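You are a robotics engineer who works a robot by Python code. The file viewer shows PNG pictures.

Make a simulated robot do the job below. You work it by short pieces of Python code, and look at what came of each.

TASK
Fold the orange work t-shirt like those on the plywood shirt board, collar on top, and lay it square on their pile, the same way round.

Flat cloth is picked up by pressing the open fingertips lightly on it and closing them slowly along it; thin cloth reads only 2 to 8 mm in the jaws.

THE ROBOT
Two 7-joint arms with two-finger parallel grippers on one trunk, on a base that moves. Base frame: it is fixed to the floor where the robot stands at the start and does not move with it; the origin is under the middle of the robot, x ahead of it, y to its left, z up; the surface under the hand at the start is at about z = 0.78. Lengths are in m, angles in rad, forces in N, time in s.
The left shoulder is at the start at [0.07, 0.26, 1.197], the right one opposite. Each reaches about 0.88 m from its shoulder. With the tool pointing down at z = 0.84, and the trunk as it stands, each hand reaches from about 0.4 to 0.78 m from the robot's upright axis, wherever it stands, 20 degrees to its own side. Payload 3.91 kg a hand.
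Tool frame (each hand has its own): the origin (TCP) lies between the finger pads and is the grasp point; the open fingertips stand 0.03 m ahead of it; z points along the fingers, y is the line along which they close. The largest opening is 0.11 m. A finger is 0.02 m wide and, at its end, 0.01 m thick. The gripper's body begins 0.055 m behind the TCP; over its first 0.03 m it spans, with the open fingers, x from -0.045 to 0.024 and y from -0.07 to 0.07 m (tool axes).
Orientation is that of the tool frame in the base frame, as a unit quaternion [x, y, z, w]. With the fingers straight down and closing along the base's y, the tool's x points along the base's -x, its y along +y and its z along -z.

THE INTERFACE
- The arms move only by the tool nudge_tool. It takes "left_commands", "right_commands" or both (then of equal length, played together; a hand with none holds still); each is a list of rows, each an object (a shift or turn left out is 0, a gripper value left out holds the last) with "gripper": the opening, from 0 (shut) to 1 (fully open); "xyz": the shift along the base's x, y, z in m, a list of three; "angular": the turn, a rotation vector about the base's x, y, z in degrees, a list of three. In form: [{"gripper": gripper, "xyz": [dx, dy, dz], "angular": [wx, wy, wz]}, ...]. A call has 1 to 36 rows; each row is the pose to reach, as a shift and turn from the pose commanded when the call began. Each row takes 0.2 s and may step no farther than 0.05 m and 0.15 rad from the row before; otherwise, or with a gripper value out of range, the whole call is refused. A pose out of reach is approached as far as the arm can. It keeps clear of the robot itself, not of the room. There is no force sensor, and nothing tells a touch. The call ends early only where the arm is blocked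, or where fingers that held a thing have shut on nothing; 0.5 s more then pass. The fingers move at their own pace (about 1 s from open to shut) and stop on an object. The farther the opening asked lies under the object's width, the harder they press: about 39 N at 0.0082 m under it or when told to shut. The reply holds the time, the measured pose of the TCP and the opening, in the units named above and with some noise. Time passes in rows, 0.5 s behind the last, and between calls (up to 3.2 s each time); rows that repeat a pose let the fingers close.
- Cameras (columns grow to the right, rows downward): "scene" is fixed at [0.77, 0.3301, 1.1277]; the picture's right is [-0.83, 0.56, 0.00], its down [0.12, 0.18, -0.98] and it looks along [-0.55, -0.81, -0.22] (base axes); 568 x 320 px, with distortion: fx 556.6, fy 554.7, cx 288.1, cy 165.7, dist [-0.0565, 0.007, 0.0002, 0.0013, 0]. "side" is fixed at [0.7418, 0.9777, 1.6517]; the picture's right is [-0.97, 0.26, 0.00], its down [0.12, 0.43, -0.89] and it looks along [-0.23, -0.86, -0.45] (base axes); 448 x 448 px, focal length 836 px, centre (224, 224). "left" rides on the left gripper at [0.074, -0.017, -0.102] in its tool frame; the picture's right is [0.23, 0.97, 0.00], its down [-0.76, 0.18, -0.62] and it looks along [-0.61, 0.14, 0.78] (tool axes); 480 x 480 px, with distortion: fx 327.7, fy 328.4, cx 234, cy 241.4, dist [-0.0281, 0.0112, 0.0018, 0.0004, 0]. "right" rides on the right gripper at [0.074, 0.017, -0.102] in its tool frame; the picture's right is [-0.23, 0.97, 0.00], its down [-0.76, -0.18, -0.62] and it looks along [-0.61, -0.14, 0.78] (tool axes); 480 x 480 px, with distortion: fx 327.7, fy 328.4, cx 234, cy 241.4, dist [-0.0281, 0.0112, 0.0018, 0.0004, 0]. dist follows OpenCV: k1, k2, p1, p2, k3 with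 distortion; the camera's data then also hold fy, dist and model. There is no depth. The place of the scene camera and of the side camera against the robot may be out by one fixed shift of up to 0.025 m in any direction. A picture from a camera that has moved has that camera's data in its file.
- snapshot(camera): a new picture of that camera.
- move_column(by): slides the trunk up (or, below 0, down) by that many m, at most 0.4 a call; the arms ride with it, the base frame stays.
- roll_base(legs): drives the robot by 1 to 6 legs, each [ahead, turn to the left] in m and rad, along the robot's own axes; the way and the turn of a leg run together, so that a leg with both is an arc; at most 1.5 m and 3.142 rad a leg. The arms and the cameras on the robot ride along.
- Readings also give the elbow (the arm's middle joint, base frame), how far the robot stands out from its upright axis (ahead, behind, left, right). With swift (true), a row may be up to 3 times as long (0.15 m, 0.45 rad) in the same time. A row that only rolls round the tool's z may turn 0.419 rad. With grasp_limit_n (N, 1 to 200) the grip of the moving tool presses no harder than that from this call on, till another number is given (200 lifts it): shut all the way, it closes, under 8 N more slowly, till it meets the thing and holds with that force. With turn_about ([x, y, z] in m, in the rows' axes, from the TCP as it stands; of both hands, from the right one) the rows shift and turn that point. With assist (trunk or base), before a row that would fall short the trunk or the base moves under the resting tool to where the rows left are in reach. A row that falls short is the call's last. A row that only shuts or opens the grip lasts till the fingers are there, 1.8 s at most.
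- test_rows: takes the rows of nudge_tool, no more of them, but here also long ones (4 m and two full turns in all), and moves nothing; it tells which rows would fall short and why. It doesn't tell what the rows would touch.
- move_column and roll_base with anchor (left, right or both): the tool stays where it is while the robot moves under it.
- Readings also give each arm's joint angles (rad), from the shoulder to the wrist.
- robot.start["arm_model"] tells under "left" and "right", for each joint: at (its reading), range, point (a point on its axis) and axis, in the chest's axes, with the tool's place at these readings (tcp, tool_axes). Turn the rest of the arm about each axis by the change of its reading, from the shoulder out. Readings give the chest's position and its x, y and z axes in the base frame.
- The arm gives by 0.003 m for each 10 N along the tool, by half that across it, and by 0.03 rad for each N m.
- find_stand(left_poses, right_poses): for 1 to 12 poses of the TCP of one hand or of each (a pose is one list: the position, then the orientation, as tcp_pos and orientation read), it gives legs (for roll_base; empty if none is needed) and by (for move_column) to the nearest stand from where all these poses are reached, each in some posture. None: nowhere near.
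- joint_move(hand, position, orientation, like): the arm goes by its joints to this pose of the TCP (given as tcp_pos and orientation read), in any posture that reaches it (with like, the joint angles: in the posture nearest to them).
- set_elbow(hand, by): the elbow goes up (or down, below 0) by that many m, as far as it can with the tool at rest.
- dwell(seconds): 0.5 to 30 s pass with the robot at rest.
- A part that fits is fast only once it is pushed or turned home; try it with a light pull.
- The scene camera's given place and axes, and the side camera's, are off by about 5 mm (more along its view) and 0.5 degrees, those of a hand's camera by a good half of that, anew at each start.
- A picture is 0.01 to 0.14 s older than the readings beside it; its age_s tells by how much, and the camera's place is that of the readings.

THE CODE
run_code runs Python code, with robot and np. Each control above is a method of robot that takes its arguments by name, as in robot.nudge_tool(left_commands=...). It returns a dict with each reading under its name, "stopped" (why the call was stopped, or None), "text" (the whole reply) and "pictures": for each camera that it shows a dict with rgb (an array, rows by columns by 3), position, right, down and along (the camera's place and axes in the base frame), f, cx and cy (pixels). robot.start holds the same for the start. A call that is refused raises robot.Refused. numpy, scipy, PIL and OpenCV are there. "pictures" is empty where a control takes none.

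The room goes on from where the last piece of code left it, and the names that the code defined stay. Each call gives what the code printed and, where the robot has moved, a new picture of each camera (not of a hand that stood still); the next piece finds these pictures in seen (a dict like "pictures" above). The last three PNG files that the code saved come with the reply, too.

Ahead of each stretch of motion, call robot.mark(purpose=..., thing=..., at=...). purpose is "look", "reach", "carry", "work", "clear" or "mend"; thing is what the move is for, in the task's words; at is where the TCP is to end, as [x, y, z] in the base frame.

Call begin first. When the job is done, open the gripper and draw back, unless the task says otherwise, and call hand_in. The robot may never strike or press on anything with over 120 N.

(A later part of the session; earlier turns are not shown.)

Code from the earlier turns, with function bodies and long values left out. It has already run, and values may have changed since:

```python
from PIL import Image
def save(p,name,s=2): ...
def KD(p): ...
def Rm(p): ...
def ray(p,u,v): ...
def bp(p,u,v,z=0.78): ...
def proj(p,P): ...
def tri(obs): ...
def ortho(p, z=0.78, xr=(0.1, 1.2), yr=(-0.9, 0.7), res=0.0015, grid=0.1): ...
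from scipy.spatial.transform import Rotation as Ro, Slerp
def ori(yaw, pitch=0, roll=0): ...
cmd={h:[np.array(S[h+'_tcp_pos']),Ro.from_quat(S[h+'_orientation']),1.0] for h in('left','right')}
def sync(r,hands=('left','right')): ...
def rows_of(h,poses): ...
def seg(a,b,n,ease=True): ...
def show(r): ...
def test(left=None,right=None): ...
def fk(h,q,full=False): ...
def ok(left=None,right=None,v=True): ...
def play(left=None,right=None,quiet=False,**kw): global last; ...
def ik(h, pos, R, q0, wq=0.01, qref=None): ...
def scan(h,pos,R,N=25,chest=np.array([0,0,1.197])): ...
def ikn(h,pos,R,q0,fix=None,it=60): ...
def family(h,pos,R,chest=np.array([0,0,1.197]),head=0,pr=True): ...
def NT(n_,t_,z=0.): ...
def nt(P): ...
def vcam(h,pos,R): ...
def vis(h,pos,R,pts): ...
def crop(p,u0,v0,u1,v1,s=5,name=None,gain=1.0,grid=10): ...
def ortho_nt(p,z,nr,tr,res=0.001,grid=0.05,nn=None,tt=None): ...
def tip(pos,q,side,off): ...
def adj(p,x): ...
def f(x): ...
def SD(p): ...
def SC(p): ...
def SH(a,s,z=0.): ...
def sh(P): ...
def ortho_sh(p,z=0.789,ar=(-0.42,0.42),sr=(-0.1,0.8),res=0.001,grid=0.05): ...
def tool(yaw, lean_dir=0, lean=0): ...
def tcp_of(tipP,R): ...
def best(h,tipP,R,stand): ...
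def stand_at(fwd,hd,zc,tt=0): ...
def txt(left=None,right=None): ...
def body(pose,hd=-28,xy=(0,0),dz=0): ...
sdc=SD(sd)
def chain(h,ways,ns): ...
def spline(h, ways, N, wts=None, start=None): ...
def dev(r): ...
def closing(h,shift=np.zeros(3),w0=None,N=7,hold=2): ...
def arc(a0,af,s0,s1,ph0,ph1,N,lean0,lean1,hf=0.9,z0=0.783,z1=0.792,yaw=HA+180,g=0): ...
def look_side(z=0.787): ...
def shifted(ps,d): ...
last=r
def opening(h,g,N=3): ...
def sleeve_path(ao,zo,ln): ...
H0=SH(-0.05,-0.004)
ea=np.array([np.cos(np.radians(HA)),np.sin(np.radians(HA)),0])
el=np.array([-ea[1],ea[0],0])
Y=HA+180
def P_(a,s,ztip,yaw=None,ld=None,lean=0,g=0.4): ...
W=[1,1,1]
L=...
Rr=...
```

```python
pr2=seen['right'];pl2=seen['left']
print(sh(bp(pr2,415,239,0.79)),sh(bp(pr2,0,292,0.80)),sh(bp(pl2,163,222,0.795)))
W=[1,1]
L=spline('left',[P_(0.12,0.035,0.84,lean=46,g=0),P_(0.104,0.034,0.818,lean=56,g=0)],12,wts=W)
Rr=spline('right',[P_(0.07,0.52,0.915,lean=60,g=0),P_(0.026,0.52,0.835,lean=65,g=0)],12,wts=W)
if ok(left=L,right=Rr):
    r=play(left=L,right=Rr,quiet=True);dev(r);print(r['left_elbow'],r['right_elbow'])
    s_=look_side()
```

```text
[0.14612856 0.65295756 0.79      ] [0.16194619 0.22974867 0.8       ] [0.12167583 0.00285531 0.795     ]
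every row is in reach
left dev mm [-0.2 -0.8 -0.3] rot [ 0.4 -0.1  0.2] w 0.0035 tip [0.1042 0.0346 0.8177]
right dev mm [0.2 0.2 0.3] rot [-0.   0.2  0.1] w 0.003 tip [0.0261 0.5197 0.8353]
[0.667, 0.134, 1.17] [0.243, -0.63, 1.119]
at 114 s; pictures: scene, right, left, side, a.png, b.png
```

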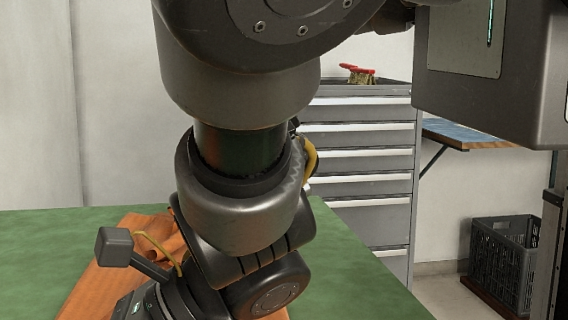

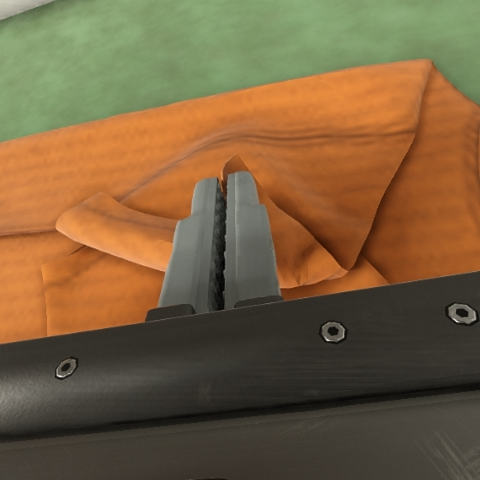

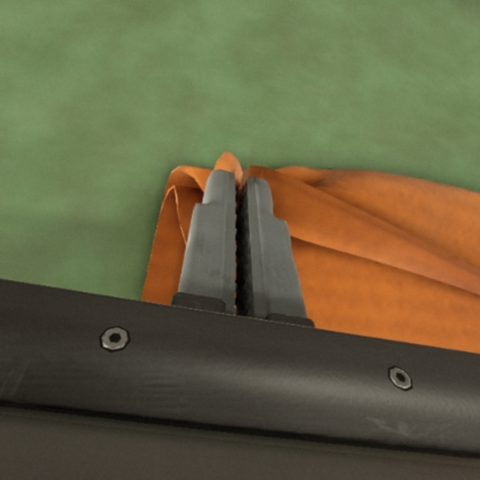

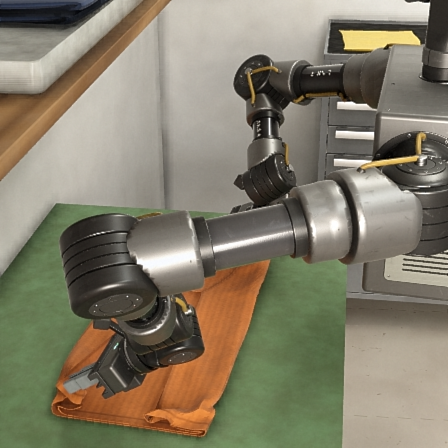

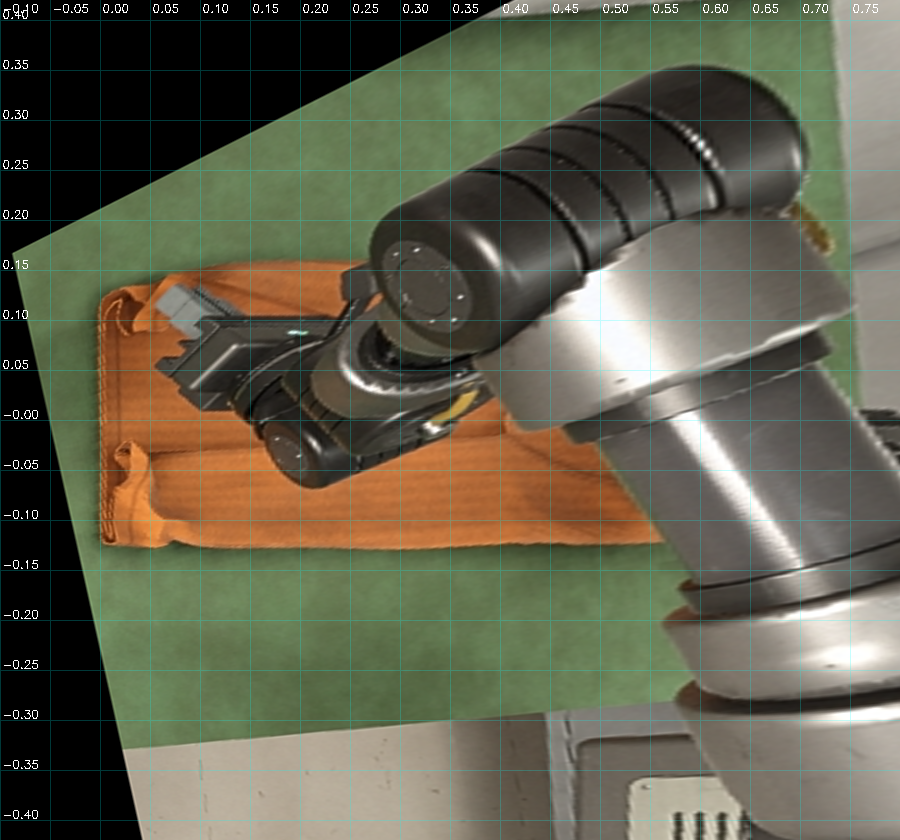

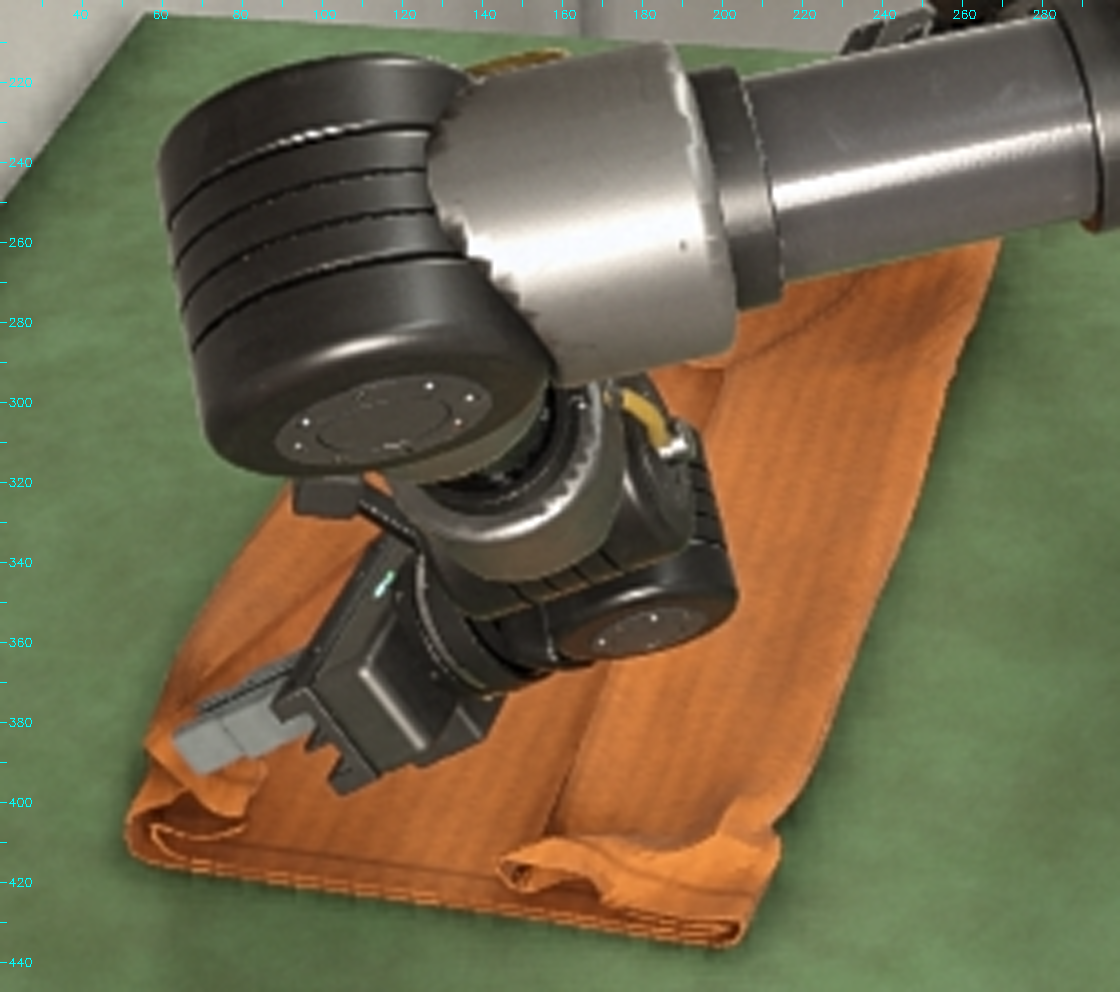

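```python
pr2=seen['right'];pl2=seen['left']
A=ortho_sh(pl2,0.787,(-0.05,0.25),(-0.05,0.75),0.0006,0.025);B=ortho_sh(pr2,0.787,(-0.05,0.25),(-0.05,0.75),0.0006,0.025)
Image.fromarray(np.vstack([A,B])).save('a.png')
```

```text
at 114 s; pictures: a.png
```

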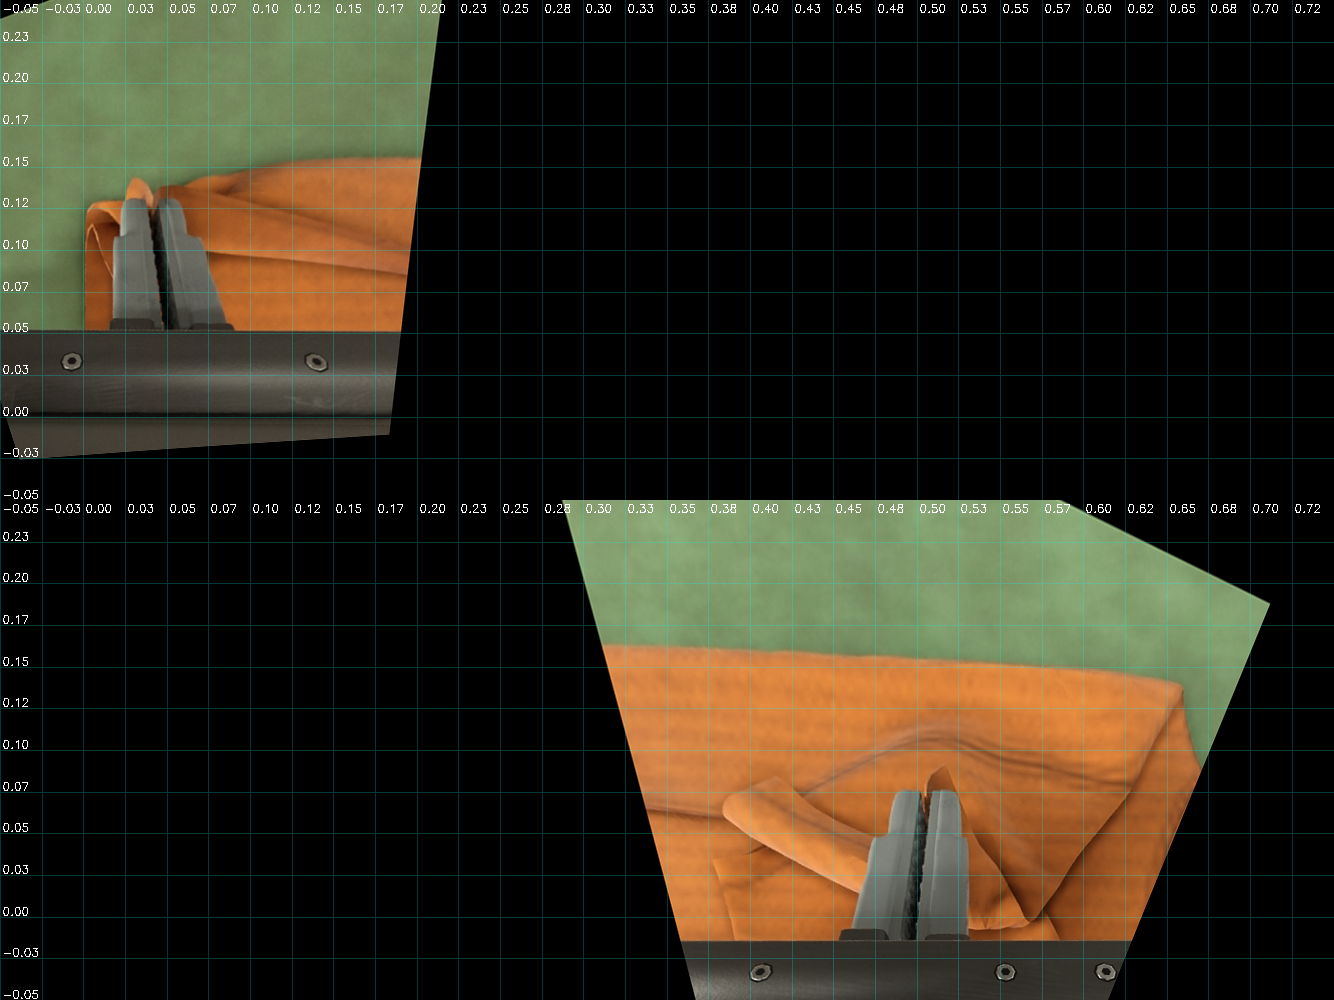

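```python
L=seg(cmd['left'],P_(0.092,0.032,0.815,lean=54,g=0),4);Rr=seg(cmd['right'],P_(-0.008,0.518,0.828,lean=55,g=0),4)
L+=[(L[-1][0],L[-1][1],0.32)]*3;Rr+=[(Rr[-1][0],Rr[-1][1],0.32)]*3
L+=spline('left',[P_(0.06,0.03,0.825,lean=48,g=0.35),P_(0.045,0.0,0.89,lean=22,g=0.45)],9,start=L[-1])
Rr+=spline('right',[P_(-0.035,0.518,0.84,lean=42,g=0.35),P_(0.03,0.51,0.885,lean=15,g=0.55)],9,start=Rr[-1])
if ok(left=L,right=Rr):
    r=play(left=L[:4],right=Rr[:4],quiet=True);dev(r)
    pr2=robot.snapshot(camera='right')['pictures']['right']
    Image.fromarray(ortho_sh(pr2,0.79,(-0.05,0.25),(0.25,0.75),0.0006,0.025)).save('c.png')
    robot.mark(purpose='clear',thing='far flap of the orange t-shirt',at=L[-1][0].tolist())
    r=play(left=L[4:],right=Rr[4:],quiet=True);dev(r)
    s_=look_side()
```

```text
right hand would fall short: row 14, 15, 16 (row 14: joint 5, 6, 7 at its end (1 is at the shoulder); short by 0.016 m and 0.07 rad; another posture of the arm reaches the last pose; with assist the robot looks for a place from which the rows are in reach)
at 114 s; pictures: scene, side
```

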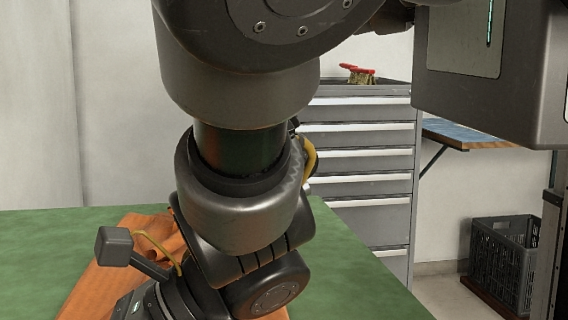

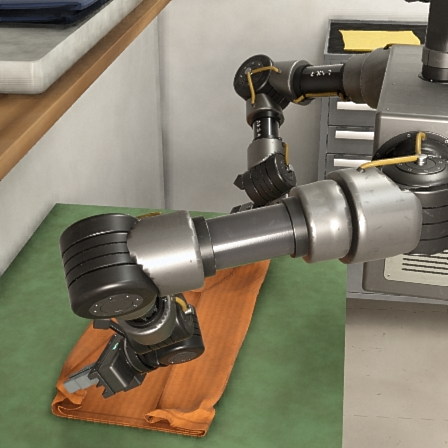

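```python
print(last['left_joint angles'],last['right_joint angles'])
for ln,a1,ln2,a2 in[(50,-0.02,32,0.03),(45,-0.02,30,0.03),(55,0.0,35,0.05),(42,-0.03,25,0.03)]:
    Rr=seg(cmd['right'],P_(-0.008,0.518,0.828,lean=ln,g=0),5);Rr+=[(Rr[-1][0],Rr[-1][1],0.32)]*3
    Rr+=spline('right',[P_(a1,0.518,0.845,lean=ln2,g=0.35),P_(a2,0.51,0.885,lean=12,g=0.55)],9,start=Rr[-1])
    print(ln,a1,ln2,txt(right=Rr)[:200])
```

```text
[1.546, 0.527, -2.473, 2.039, -0.033, -1.288, -0.796] [1.379, 0.557, -2.304, 2.243, -1.098, -1.756, 0.129]
50 -0.02 32 right hand would fall short: row 10, 14, 15, 16, 17 (row 10: the arm can't take that pose from this posture; short by 0.004 m and 0.052 rad; another posture of the arm reaches the last pose; with assi
45 -0.02 30 right hand would fall short: row 5, 14, 15, 16, 17 (row 5: the arm can't take that pose from this posture; short by 0.003 m and 0.035 rad; another posture of the arm reaches the last pose; with assist
55 0.0 35 right hand would fall short: row 13, 14, 15, 16, 17 (row 13: joint 5, 7 at its end (1 is at the shoulder); short by 0.007 m and 0.052 rad; another posture of the arm reaches the last pose; with assist
42 -0.03 25 right hand would fall short: row 5, 14, 15, 16, 17 (row 5: the arm can't take that pose from this posture; short by 0.006 m and 0.087 rad; another posture of the arm reaches the last pose; with assist
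at 114 s; pictures: scene, side
```

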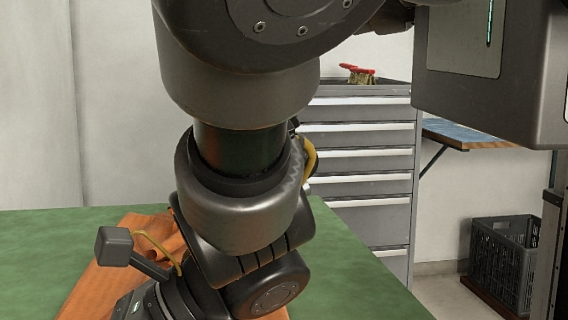

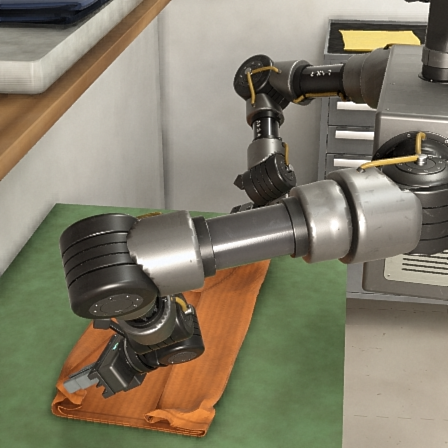

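```python
Lp=seg(cmd['left'],P_(0.092,0.032,0.815,lean=54,g=0),4);Rp=seg(cmd['right'],P_(-0.008,0.518,0.828,lean=58,g=0),4)
if ok(left=Lp,right=Rp):
    r=play(left=Lp,right=Rp,quiet=True);dev(r);print(r['right_joint angles'])
    pr2=robot.snapshot(camera='right')['pictures']['right']
    Image.fromarray(ortho_sh(pr2,0.79,(-0.05,0.25),(0.25,0.75),0.0006,0.025)).save('c.png')
q0=np.array(last['right_joint angles']);ch=np.array(last['chest position']);Rc=Ro.from_matrix(np.array(last['chest axes']).T)
tg=P_(0.03,0.51,0.885,lean=12,g=0.55)
fam=family('right',tg[0],tg[1],ch,np.degrees(last['robot x, y, heading'][2]))
def jpath(h,q0,q1,N,g0,g1):
    out=[]
    for i in range(1,N+1):
        u=i/N;T,A=fk(h,q0+(q1-q0)*u);out.append((Rc.apply(T)+ch,Rc*Ro.from_matrix(A),g0+(g1-g0)*u))
    return out
for q1,e_,m in fam:
    if m>0.1:
        Rr=jpath('right',q0,q1,10,0.32,0.55);print(np.round(q1,2),txt(right=Rr)[:100],np.round(sh(Rr[4][0]+0.03*Rr[4][1].as_matrix()[:,2]),3))
```

```text
every row is in reach
left dev mm [ 0.7 -0.1 -0.4] rot [-0.2 -0.  -0. ] w 0.0035 tip [0.0927 0.0318 0.8146]
right dev mm [0.6 0.2 0.3] rot [0.2 0.1 0. ] w 0.003 tip [-0.0076  0.5175  0.8282]
[1.307, 0.667, -2.164, 2.344, -1.03, -1.676, -0.087]
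[ 2.05  0.45 -2.5   2.09 -0.74 -0.14 -0.11] elbow [ 0.26 -0.6   1.34] margin 0.07 j3
[ 1.95  0.55 -2.3   2.08 -0.93 -0.16 -0.15] elbow [ 0.24 -0.62  1.31] margin 0.27 j3
[ 1.84  0.62 -2.1   2.07 -1.11 -0.19 -0.17] elbow [ 0.23 -0.64  1.27] margin 0.36 j5
[ 1.72  0.66 -1.9   2.06 -1.27 -0.22 -0.2 ] elbow [ 0.22 -0.65  1.24] margin 0.20 j5
[ 1.59  0.69 -1.7   2.05 -1.42 -0.25 -0.21] elbow [ 0.22 -0.66  1.2 ] margin 0.05 j5
[ 1.46  0.69 -1.5   2.04 -1.56 -0.28 -0.23] elbow [ 0.22 -0.66  1.17] margin -0.10 j5
[ 1.33  0.67 -1.3   2.03 -1.71 -0.32 -0.24] elbow [ 0.22 -0.65  1.14] margin -0.25 j5
[ 1.21  0.63 -1.1   2.02 -1.87 -0.36 -0.24] elbow [ 0.22 -0.64  1.1 ] margin -0.40 j5
[ 1.1   0.57 -0.9   2.   -2.04 -0.4  -0.24] elbow [ 0.23 -0.62  1.07] margin -0.58 j5
[ 1.95  0.55 -2.3   2.08 -0.93 -0.16 -0.15] every row is in reach [0.028 0.518 0.822]
[ 1.84  0.62 -2.1   2.07 -1.11 -0.19 -0.17] every row is in reach [0.031 0.52  0.824]
[ 1.72  0.66 -1.9   2.06 -1.27 -0.22 -0.2 ] every row is in reach [0.034 0.518 0.825]
at 116 s; pictures: scene, right, left, side, c.png
```

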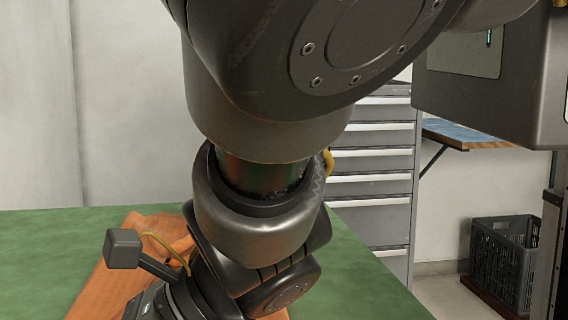

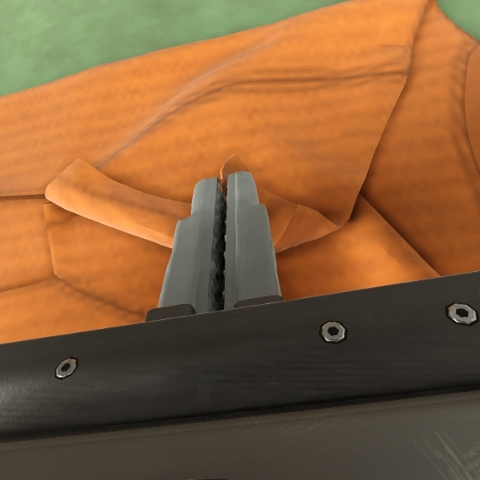

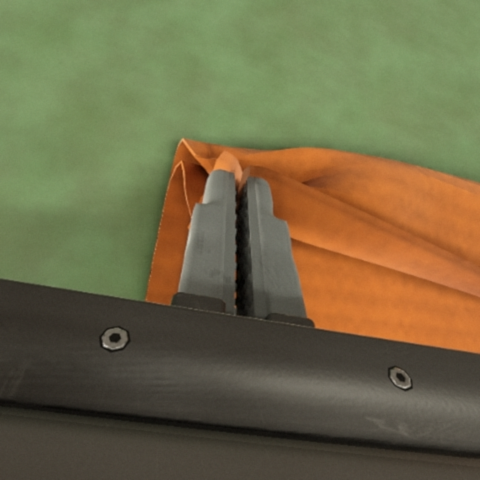

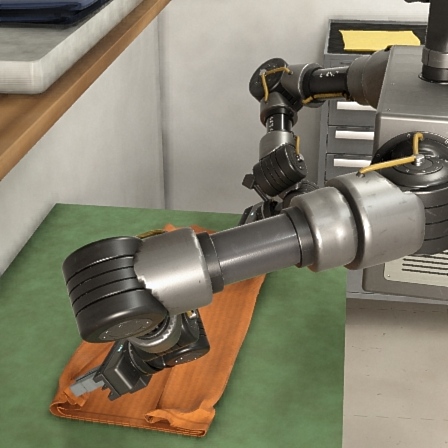

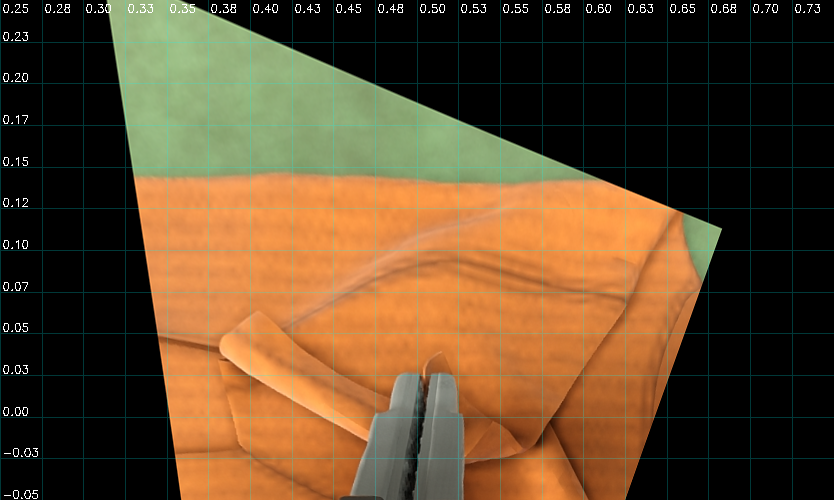

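```python
tg=P_(-0.045,0.51,0.915,lean=15,g=0.55)
fam=family('right',tg[0],tg[1],ch,np.degrees(last['robot x, y, heading'][2]),pr=False)
done=False
for q1,e_,m in sorted(fam,key=lambda k:abs(k[0][2]+2.15))[:3]:
    Rr=opening('right',0.32)+jpath('right',q0,q1,10,0.32,0.55)
    L=opening('left',0.32);L+=spline('left',[P_(0.055,0.03,0.825,lean=48,g=0.35),P_(0.03,0.01,0.89,lean=22,g=0.45)],10,start=L[-1])
    print(np.round([sh(p+0.03*R.as_matrix()[:,2]) for p,R,g in Rr[3:]],3).tolist())
    if ok(left=L,right=Rr):
        robot.mark(purpose='clear',thing='far flap of the orange t-shirt',at=L[-1][0].tolist())
        r=play(left=L,right=Rr,quiet=True);dev(r);print(r['left_joint angles'],r['right_joint angles'])
        s_=look_side();break
```

```text
[[-0.002, 0.511, 0.831], [0.001, 0.506, 0.834], [0.002, 0.502, 0.839], [0.0, 0.499, 0.846], [-0.003, 0.498, 0.854], [-0.008, 0.498, 0.863], [-0.015, 0.499, 0.874], [-0.024, 0.502, 0.886], [-0.034, 0.506, 0.9], [-0.046, 0.511, 0.915]]
every row is in reach
left dev mm [ 0.1 -0.6  0.3] rot [ 0.1 -0.1 -0. ] w 0.0505 tip [0.0304 0.0105 0.8903]
right dev mm [-0.3 -0.5  0.1] rot [0.2 0.1 0.2] w 0.061 tip [-0.046   0.5119  0.915 ]
[1.689, 0.677, -1.873, 2.211, -1.314, -0.443, -0.061] [1.958, 0.628, -2.133, 2.431, -1.157, -0.29, 0.14]
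at 123 s; pictures: scene, right, left, side, a.png, b.png
```

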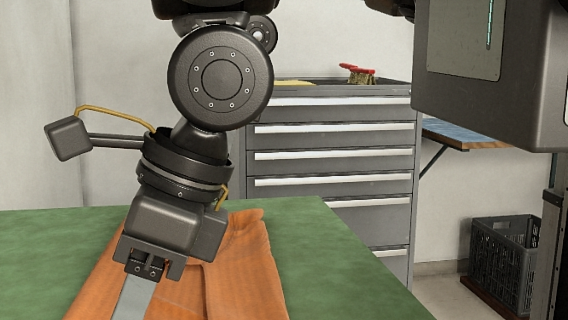

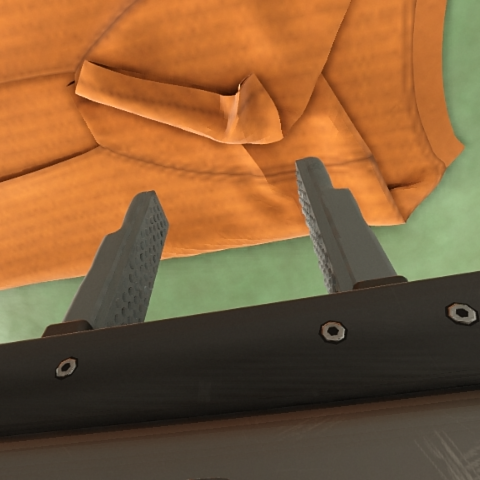

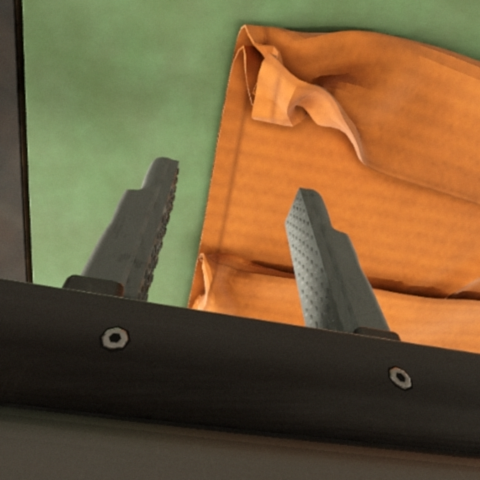

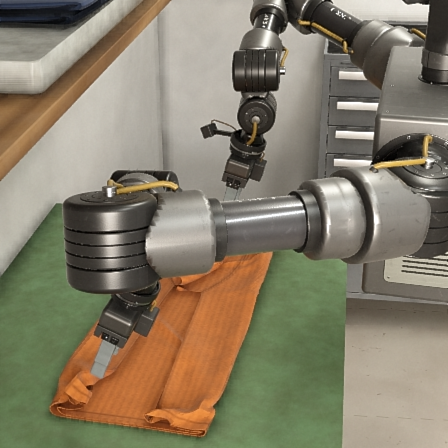

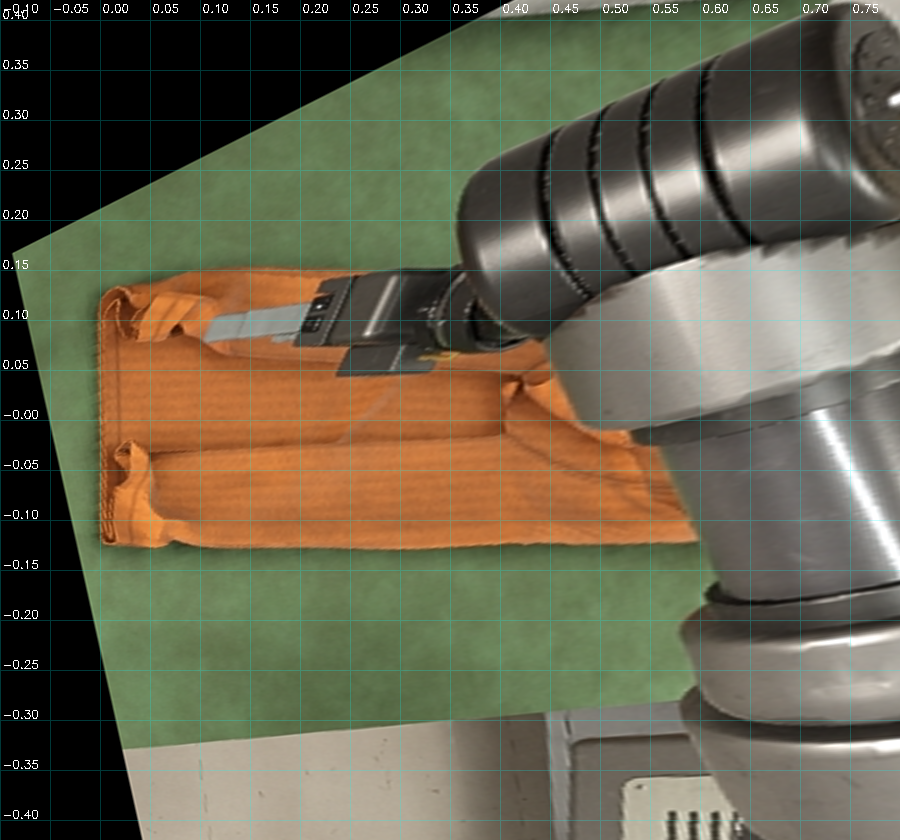

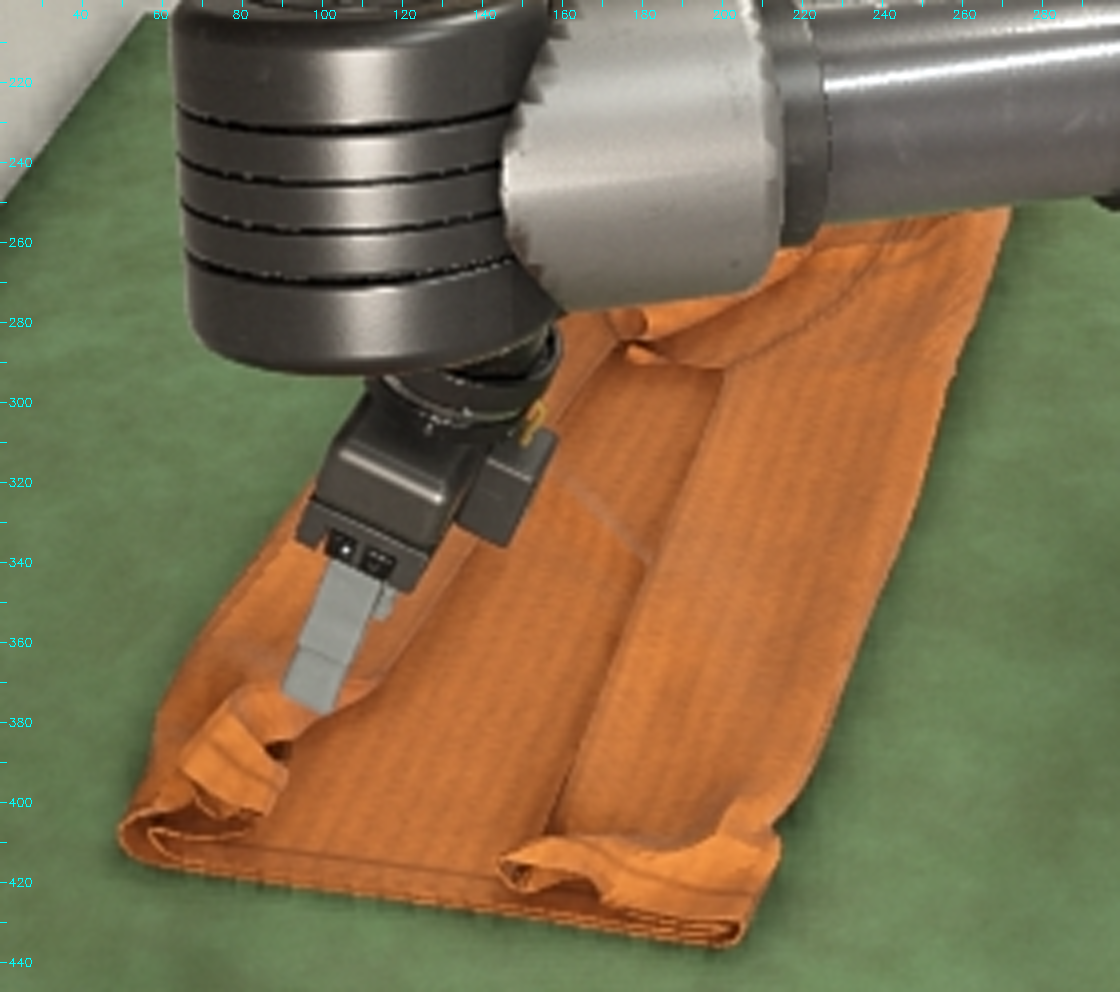

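```python
pr2=seen['right'];pl2=seen['left']
Image.fromarray(ortho_sh(pl2,0.795,(-0.08,0.18),(-0.04,0.2),0.0003,0.02)).save('a.png')
Image.fromarray(ortho_sh(pr2,0.80,(-0.16,0.1),(0.34,0.72),0.0003,0.02)).save('b.png')
ps=SD(s_)
for o in [[(pl2,268,47),(ps,65,391)],[(pl2,252,119),(ps,87,402)],[(pl2,243,26),(ps,49.5,406)],[(pl2,366,162),(ps,115,370)]]:
    X,e=tri(o);print(np.round(sh(X),3),e)
```

```text
[0.109 0.021 0.819] [array([0. , 5.6]), array([-1.9, -0.3])]
[0.071 0.022 0.802] [array([-0. , -0.1]), array([ 0., -0.])]
[0.126 0.003 0.799] [array([-0. , -0.8]), array([0.2, 0. ])]
[0.059 0.114 0.798] [array([0.6, 1.7]), array([-0.8,  0.3])]
at 123 s; pictures: a.png, b.png
```

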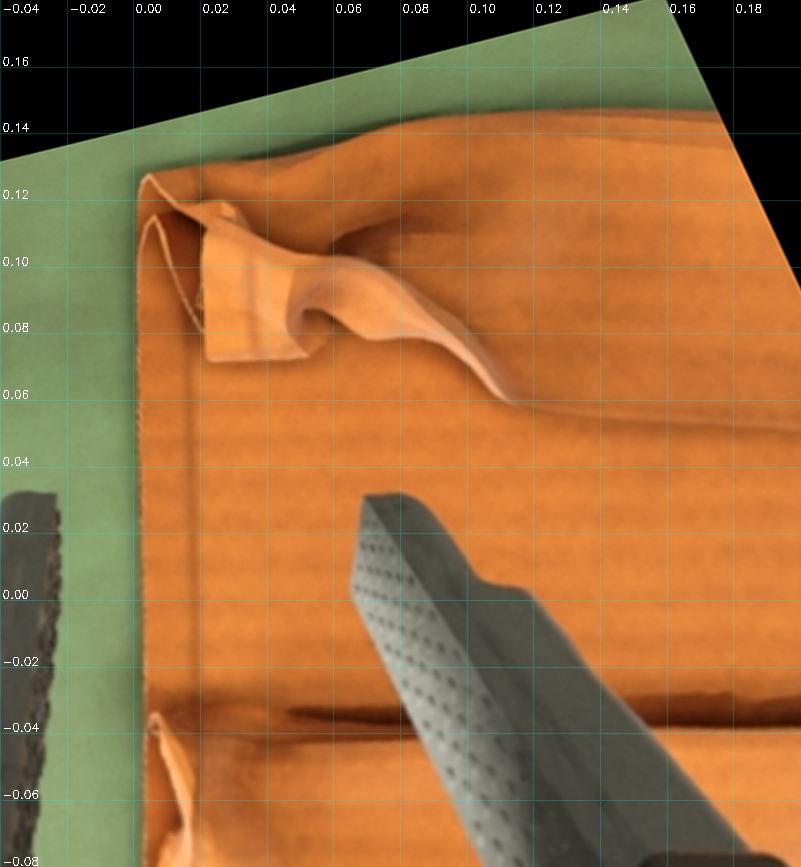

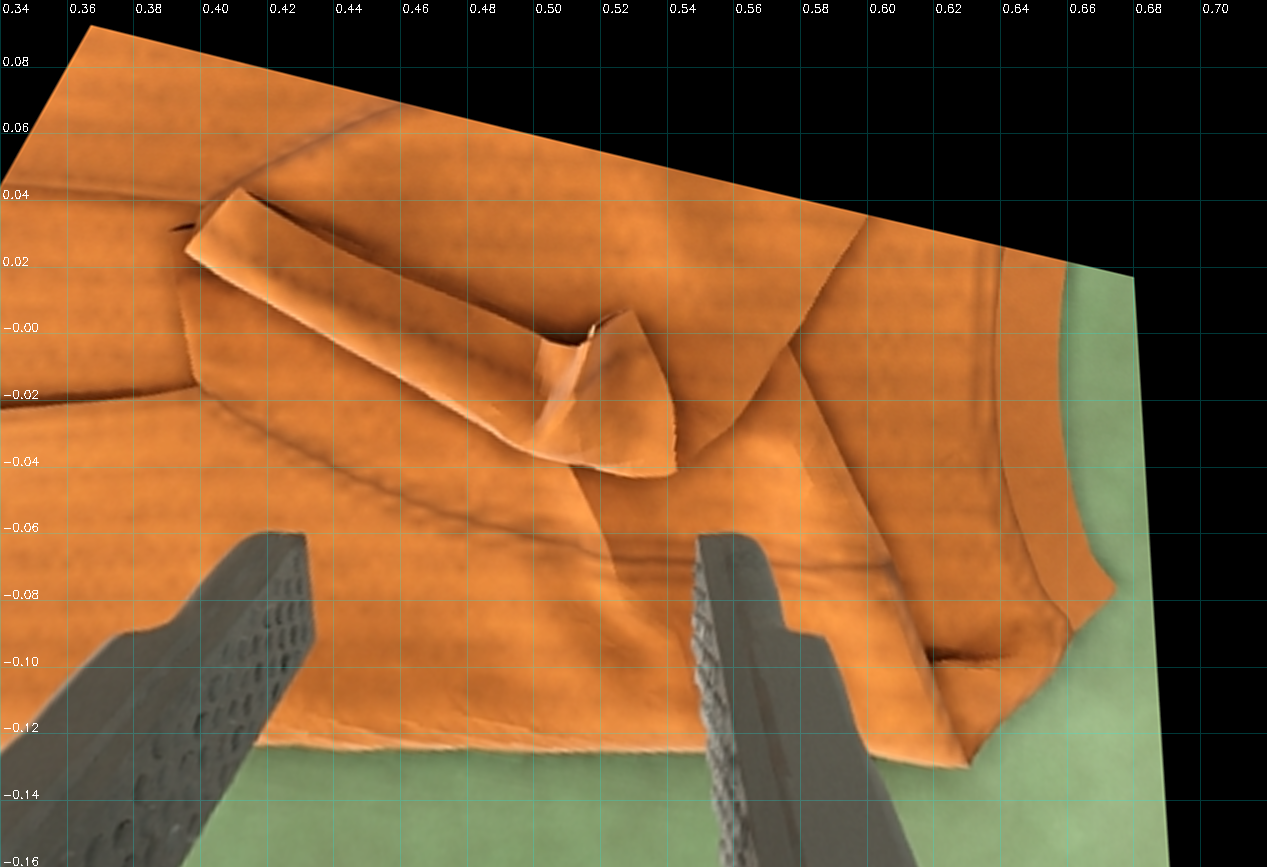

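```python
W=[2.2,0.9,0.8,2.4,1.3]
Rr=spline('right',[P_(0.046,0.50,0.825,Y-25,g=0.58),P_(0.046,0.50,0.799,Y-25,g=0.58),P_(0.02,0.49,0.7965,Y-25,g=0.58),P_(-0.08,0.455,0.796,Y-25,g=0.58),P_(-0.07,0.43,0.86,Y-15,g=0.5)],26,wts=W)
L=spline('left',[P_(0.138,0.045,0.835,Y,lean=5,g=0.2),P_(0.138,0.045,0.806,Y,g=0.2),P_(0.10,0.042,0.797,Y,g=0.2),P_(0.02,0.035,0.789,Y,g=0.2),P_(-0.02,0.02,0.85,Y,g=0.4)],26,wts=W)
if ok(left=L,right=Rr):
    robot.mark(purpose='work',thing='smooth the far cuff and hem corner of the orange t-shirt',at=Rr[-1][0].tolist())
    r=play(left=L,right=Rr,quiet=True);dev(r)
    s_=look_side()
```

```text
every row is in reach
left dev mm [ 0.  -0.  -0.1] rot [-0.1 -0.2 -0. ] w 0.0443 tip [-0.0199  0.02    0.8499]
right dev mm [ 0.5  0.1 -0.4] rot [-0.  -0.   0.1] w 0.0559 tip [-0.0696  0.4296  0.8596]
at 128 s; pictures: scene, right, left, side, a.png, b.png
```

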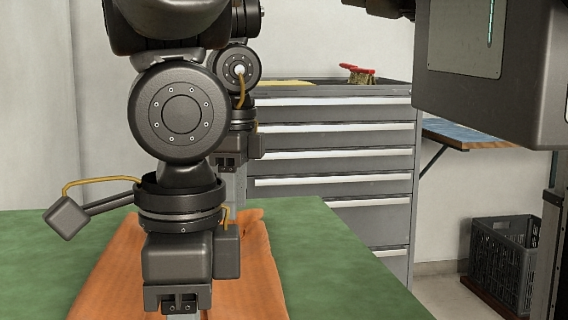

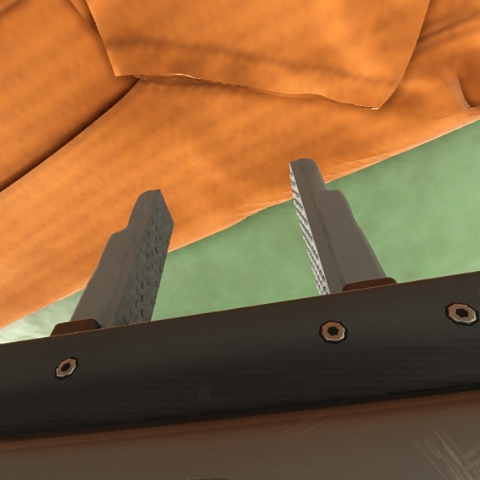

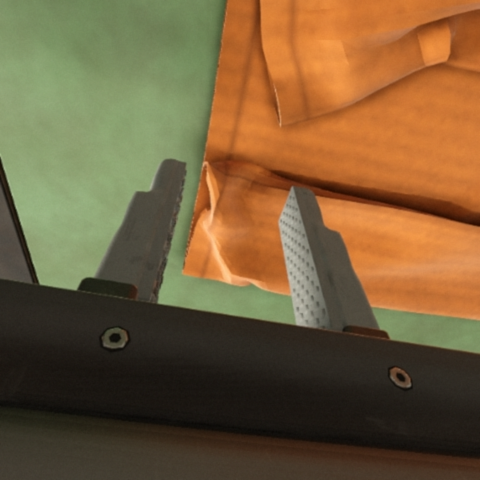

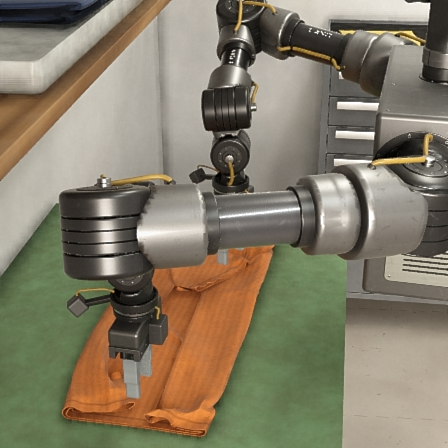

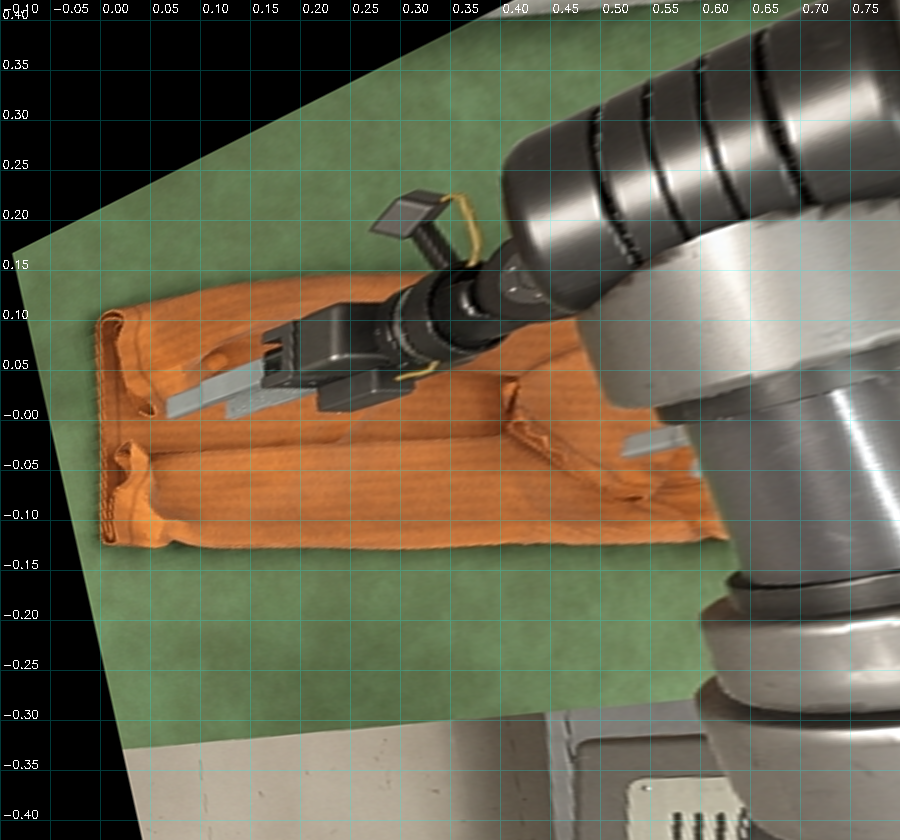

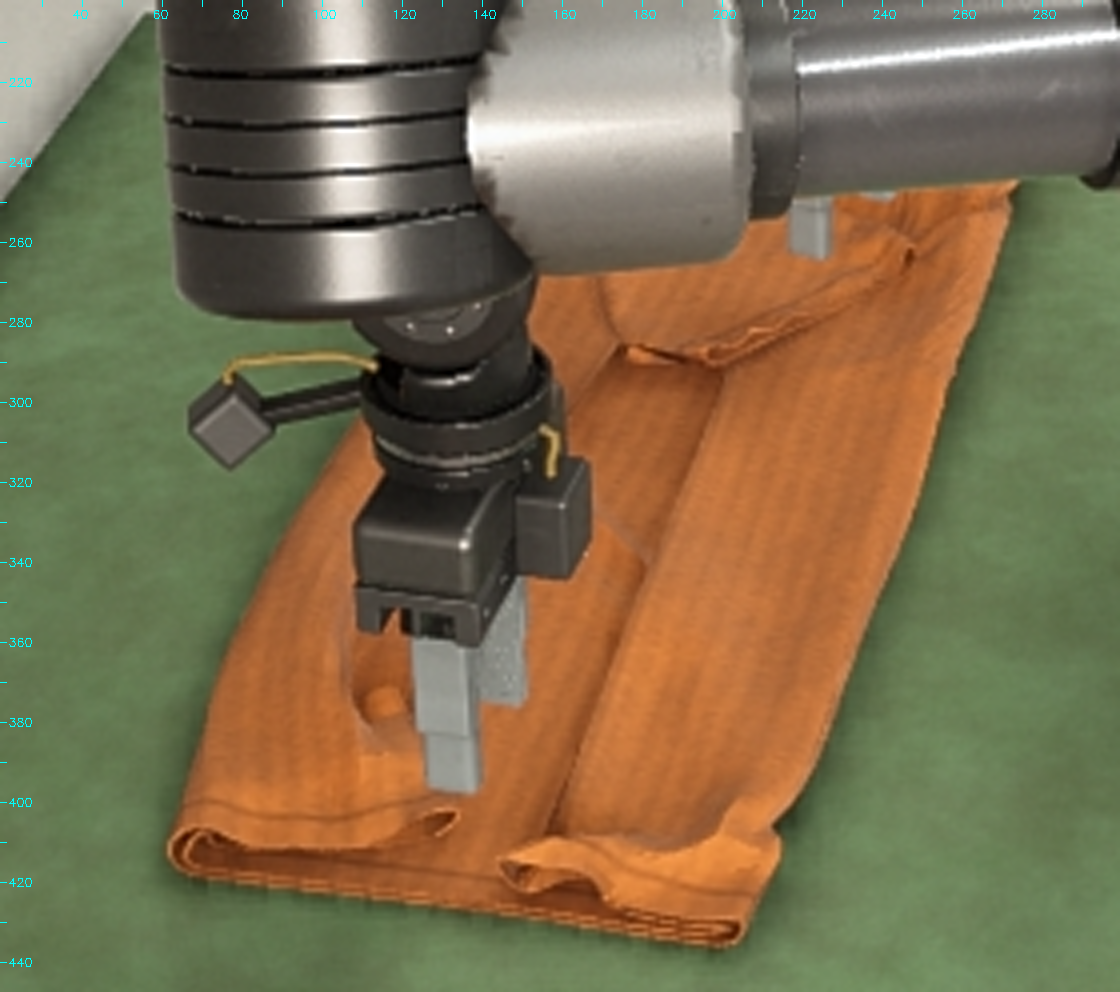

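```python
def T2(a,s,z,fw=0,lf=0,yaw=0,g=0.4):
    # fw: fingers lean away from the robot (deg); lf: fingers lean toward the hem side (deg)
    R=Ro.from_rotvec(-el*np.radians(fw))*Ro.from_rotvec(ea*np.radians(lf))*ori(Y+yaw)
    return (tcp_of(SH(a,s,z),R),R,g)
print(sh(H0+T2(0,0,0,20,20)[1].as_matrix()[:,2]))
so,_=ray(sdc,0,178);_,d1=ray(sdc,0,178);_,d2=ray(sdc,170,0);NS=np.cross(d1,d2);NS/=np.linalg.norm(NS)
if NS@(np.array([0.3,0,1.0])-so)<0: NS=-NS
print(NS,[(nn,round(float(so[2]-(NS@NT(nn,0,0)-NS[:2]@so[:2])/NS[2]),3)) for nn in(0.55,0.6,0.65,0.7,0.75)])
for fl,fr,le,fe in[(15,35,-40,10),(25,35,-40,15),(10,38,-35,10),(0,35,-45,0),(25,40,-45,20)]:
    wl=[T2(-0.108,0.02,0.83,fl),T2(-0.108,0.02,0.783,fl),T2(-0.108,0.10,0.90,fl),T2(-0.108,0.35,0.94,fl,-5),T2(-0.108,0.55,0.90,fe,le*0.7),T2(-0.108,0.66,0.82,fe,le)]
    wr=[T2(0.092,0.02,0.85,fr),T2(0.092,0.02,0.786,fr),T2(0.092,0.10,0.90,fr),T2(0.092,0.35,0.94,30),T2(0.092,0.55,0.90,20,10),T2(0.092,0.66,0.82,10,15)]
    print(fl,fr,le,fe,txt(left=chain('left',wl,[8,3,5,6,6,5]),right=chain('right',wr,[8,3,5,6,6,5]))[:520])
```

```text
[ 0.3213938  -0.34202014 -0.88302222]
[-0.64763958  0.27403638 -0.71096205] [(0.55, 1.399), (0.6, 1.35), (0.65, 1.301), (0.7, 1.251), (0.75, 1.202)]
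15 35 -40 10 left hand would fall short: row 7, 14, 15, 16, 17, 18, 19, 20, 27, 28, 29, 30, 31, 32, 33 (row 7: the arm would meet the other arm; short by 0.012 m and 0.035 rad; no clear posture reaches the last pose from here; with assist the robot looks for a place from which the rows are in reach)
right hand would fall short: row 6, 7, 8, 9, 10, 11, 12, 13, 14, 15, 16 (row 6: the arm would meet the other arm; short by 0.02 m and 0.035 rad; another posture of the arm reaches the last pose; with assist the robot looks for a pla
25 35 -40 15 left hand would fall short: row 7, 8, 9, 12, 13, 14, 15, 16, 17, 18, 19, 20, 26, 27, 28, 29, 30, 31, 32, 33 (row 7: joint 3, 4 at its end (1 is at the shoulder); short by 0.011 m and 0.035 rad; no clear posture reaches the last pose from here; with assist the robot looks for a place from which the rows are in reach)
right hand would fall short: row 6, 7, 8, 9, 10, 11, 12, 13, 14, 15, 16 (row 6: the arm would meet the other arm; short by 0.029 m and 0.052 rad; another posture of the arm reaches the last pose; with a
10 38 -35 10 left hand would fall short: row 7, 12, 13, 14, 15, 16, 17, 18, 19, 20, 21, 22, 27, 28, 29, 30, 31, 32, 33 (row 7: the arm would meet the other arm; short by 0.011 m and 0.035 rad; no clear posture reaches the last pose from here; with assist the robot looks for a place from which the rows are in reach)
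right hand would fall short: row 6, 7, 8, 9, 10, 11, 12, 13, 14, 15, 16 (row 6: joint 2, 5 at its end (1 is at the shoulder); short by 0.012 m and 0.017 rad; another posture of the arm reaches the last pose; with ass
0 35 -45 0 left hand would fall short: row 13, 14, 15, 16, 30, 31, 32, 33 (row 13: the arm would meet the other arm; short by 0.031 m and 0.0 rad; no clear posture reaches the last pose from here; with assist the robot looks for a place from which the rows are in reach)
right hand would fall short: row 6, 7, 8, 9, 10, 11, 12, 13, 14, 15, 16 (row 6: joint 2, 5 at its end (1 is at the shoulder); short by 0.011 m and 0.017 rad; another posture of the arm reaches the last pose; with assist the robot looks for a place from which t
25 40 -45 20 left hand would fall short: row 7, 8, 9, 12, 13, 14, 15, 16, 17, 18, 19, 20, 26, 27, 28, 29, 30, 31, 32, 33 (row 7: joint 3, 4 at its end (1 is at the shoulder); short by 0.012 m and 0.035 rad; no clear posture reaches the last pose from here; with assist the robot looks for a place from which the rows are in reach)
right hand would fall short: row 6, 7, 8, 9, 10, 11, 12, 13, 14, 15, 16, 17, 18 (row 6: the arm would meet the other arm; short by 0.031 m and 0.052 rad; another posture of the arm reaches the last pose
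at 128 s; pictures: scene, side
```

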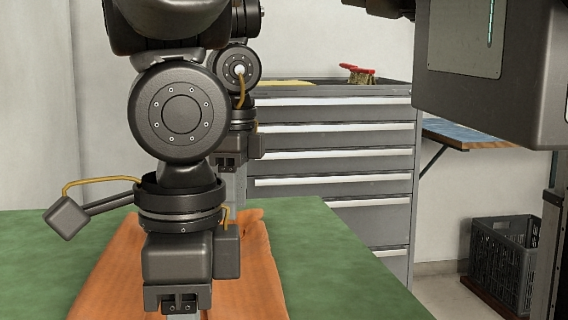

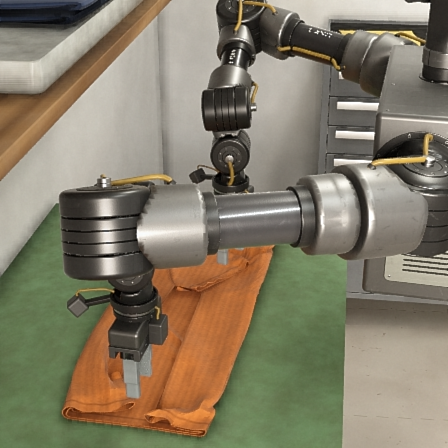

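```python
C0=np.array(last['chest position'])*[1,1,0]
def emu(pose,dh,d=np.zeros(3),dz=0):
    Rz=Ro.from_euler('z',-dh,degrees=True)
    return (C0+Rz.apply(pose[0]-C0-d)-[0,0,dz],Rz*pose[1],pose[2])
import re
def short(t_):
    o=[]
    for ln in t_.split('\n'):
        m=re.match(r'(\w+) hand would fall short: row ([\d, ]+) \(row \d+: ([^;]*); short by ([\d.]+)',ln)
        if m:
            rr=[int(x) for x in m.group(2).split(',')];o.append('%s %d-%d %s %s'%(m.group(1)[0],rr[0],rr[-1],m.group(3).replace('the arm would meet','meet').replace(' at its end (1 is at the shoulder)','')[:28],m.group(4)))
    return ' | '.join(o) or 'OK'
def pair(s,z,opt,fn=0,ff=0,ln=0,lfar=0,an=-0.108,af=0.095,g=0.4):
    N_=T2(an,s,z,fn,ln,g=g);F_=T2(af,s,z,ff,lfar,g=g)
    return (N_,F_) if opt==2 else (F_,N_)
def tryp(ps,dh,d=np.zeros(3),dz=0):
    l=[emu(p[0],dh,d,dz) for p in ps];r_=[emu(p[1],dh,d,dz) for p in ps]
    ey=el
    l0=(l[0][0]+ey*0.12+[0,0,0.04],l[0][1],0.4);r0=(r_[0][0]-ey*0.12+[0,0,0.04],r_[0][1],0.4)
    ns=[6,4]+[max(2,min(6,26//max(1,len(ps)-1)))]*(len(ps)-1)
    return short(txt(left=chain('left',[l0]+l,ns),right=chain('right',[r0]+r_,ns)))
for opt in(2,1):
    for s in(0.02,0.35,0.66):
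        for dh in(-45,-30,-15,0,15,30,45):
            o=tryp([pair(s,0.785,opt),pair(s,0.88,opt)],dh)
            if o=='OK' or len(o)<45: print(opt,s,dh,o)
```

```text
2 0.02 0 r 6-16 joint 2 0.028
2 0.02 15 r 9-16 joint 2, 3 0.018
2 0.02 30 OK
2 0.02 45 OK
2 0.35 -45 r 5-16 joint 2, 5 0.028
2 0.35 -30 r 7-16 joint 2 0.005
2 0.35 -15 OK
2 0.35 0 OK
2 0.35 15 l 9-16 joint 2, 5 0.018
2 0.35 30 l 6-16 joint 2, 5 0.026
2 0.35 45 l 5-16 joint 2, 5 0.061
2 0.66 -15 l 6-16 joint 2, 5 0.028
2 0.66 0 l 5-16 joint 2, 5 0.07
2 0.66 15 l 4-16 joint 2, 5 0.051
2 0.66 30 l 4-16 joint 2, 5 0.124
2 0.66 45 l 3-16 joint 2, 5 0.024
1 0.02 -45 r 4-16 joint 2, 5 0.102
1 0.02 -30 r 4-16 joint 2, 5 0.034
1 0.02 -15 r 5-16 joint 2, 5 0.03
1 0.02 0 r 8-16 joint 2, 5 0.032
1 0.02 15 OK
1 0.35 -45 r 9-16 joint 2, 5 0.033
1 0.35 -30 OK
1 0.35 -15 OK
1 0.35 0 l 10-13 joint 2 0.012
1 0.35 15 l 7-16 joint 2 0.022
1 0.66 -45 OK
1 0.66 -30 l 6-16 joint 3 0.018
1 0.66 -15 l 5-16 joint 2 0.033
1 0.66 0 l 4-16 joint 2 0.016
1 0.66 15 l 4-16 joint 2, 5 0.077
at 128 s; pictures: scene, side
```

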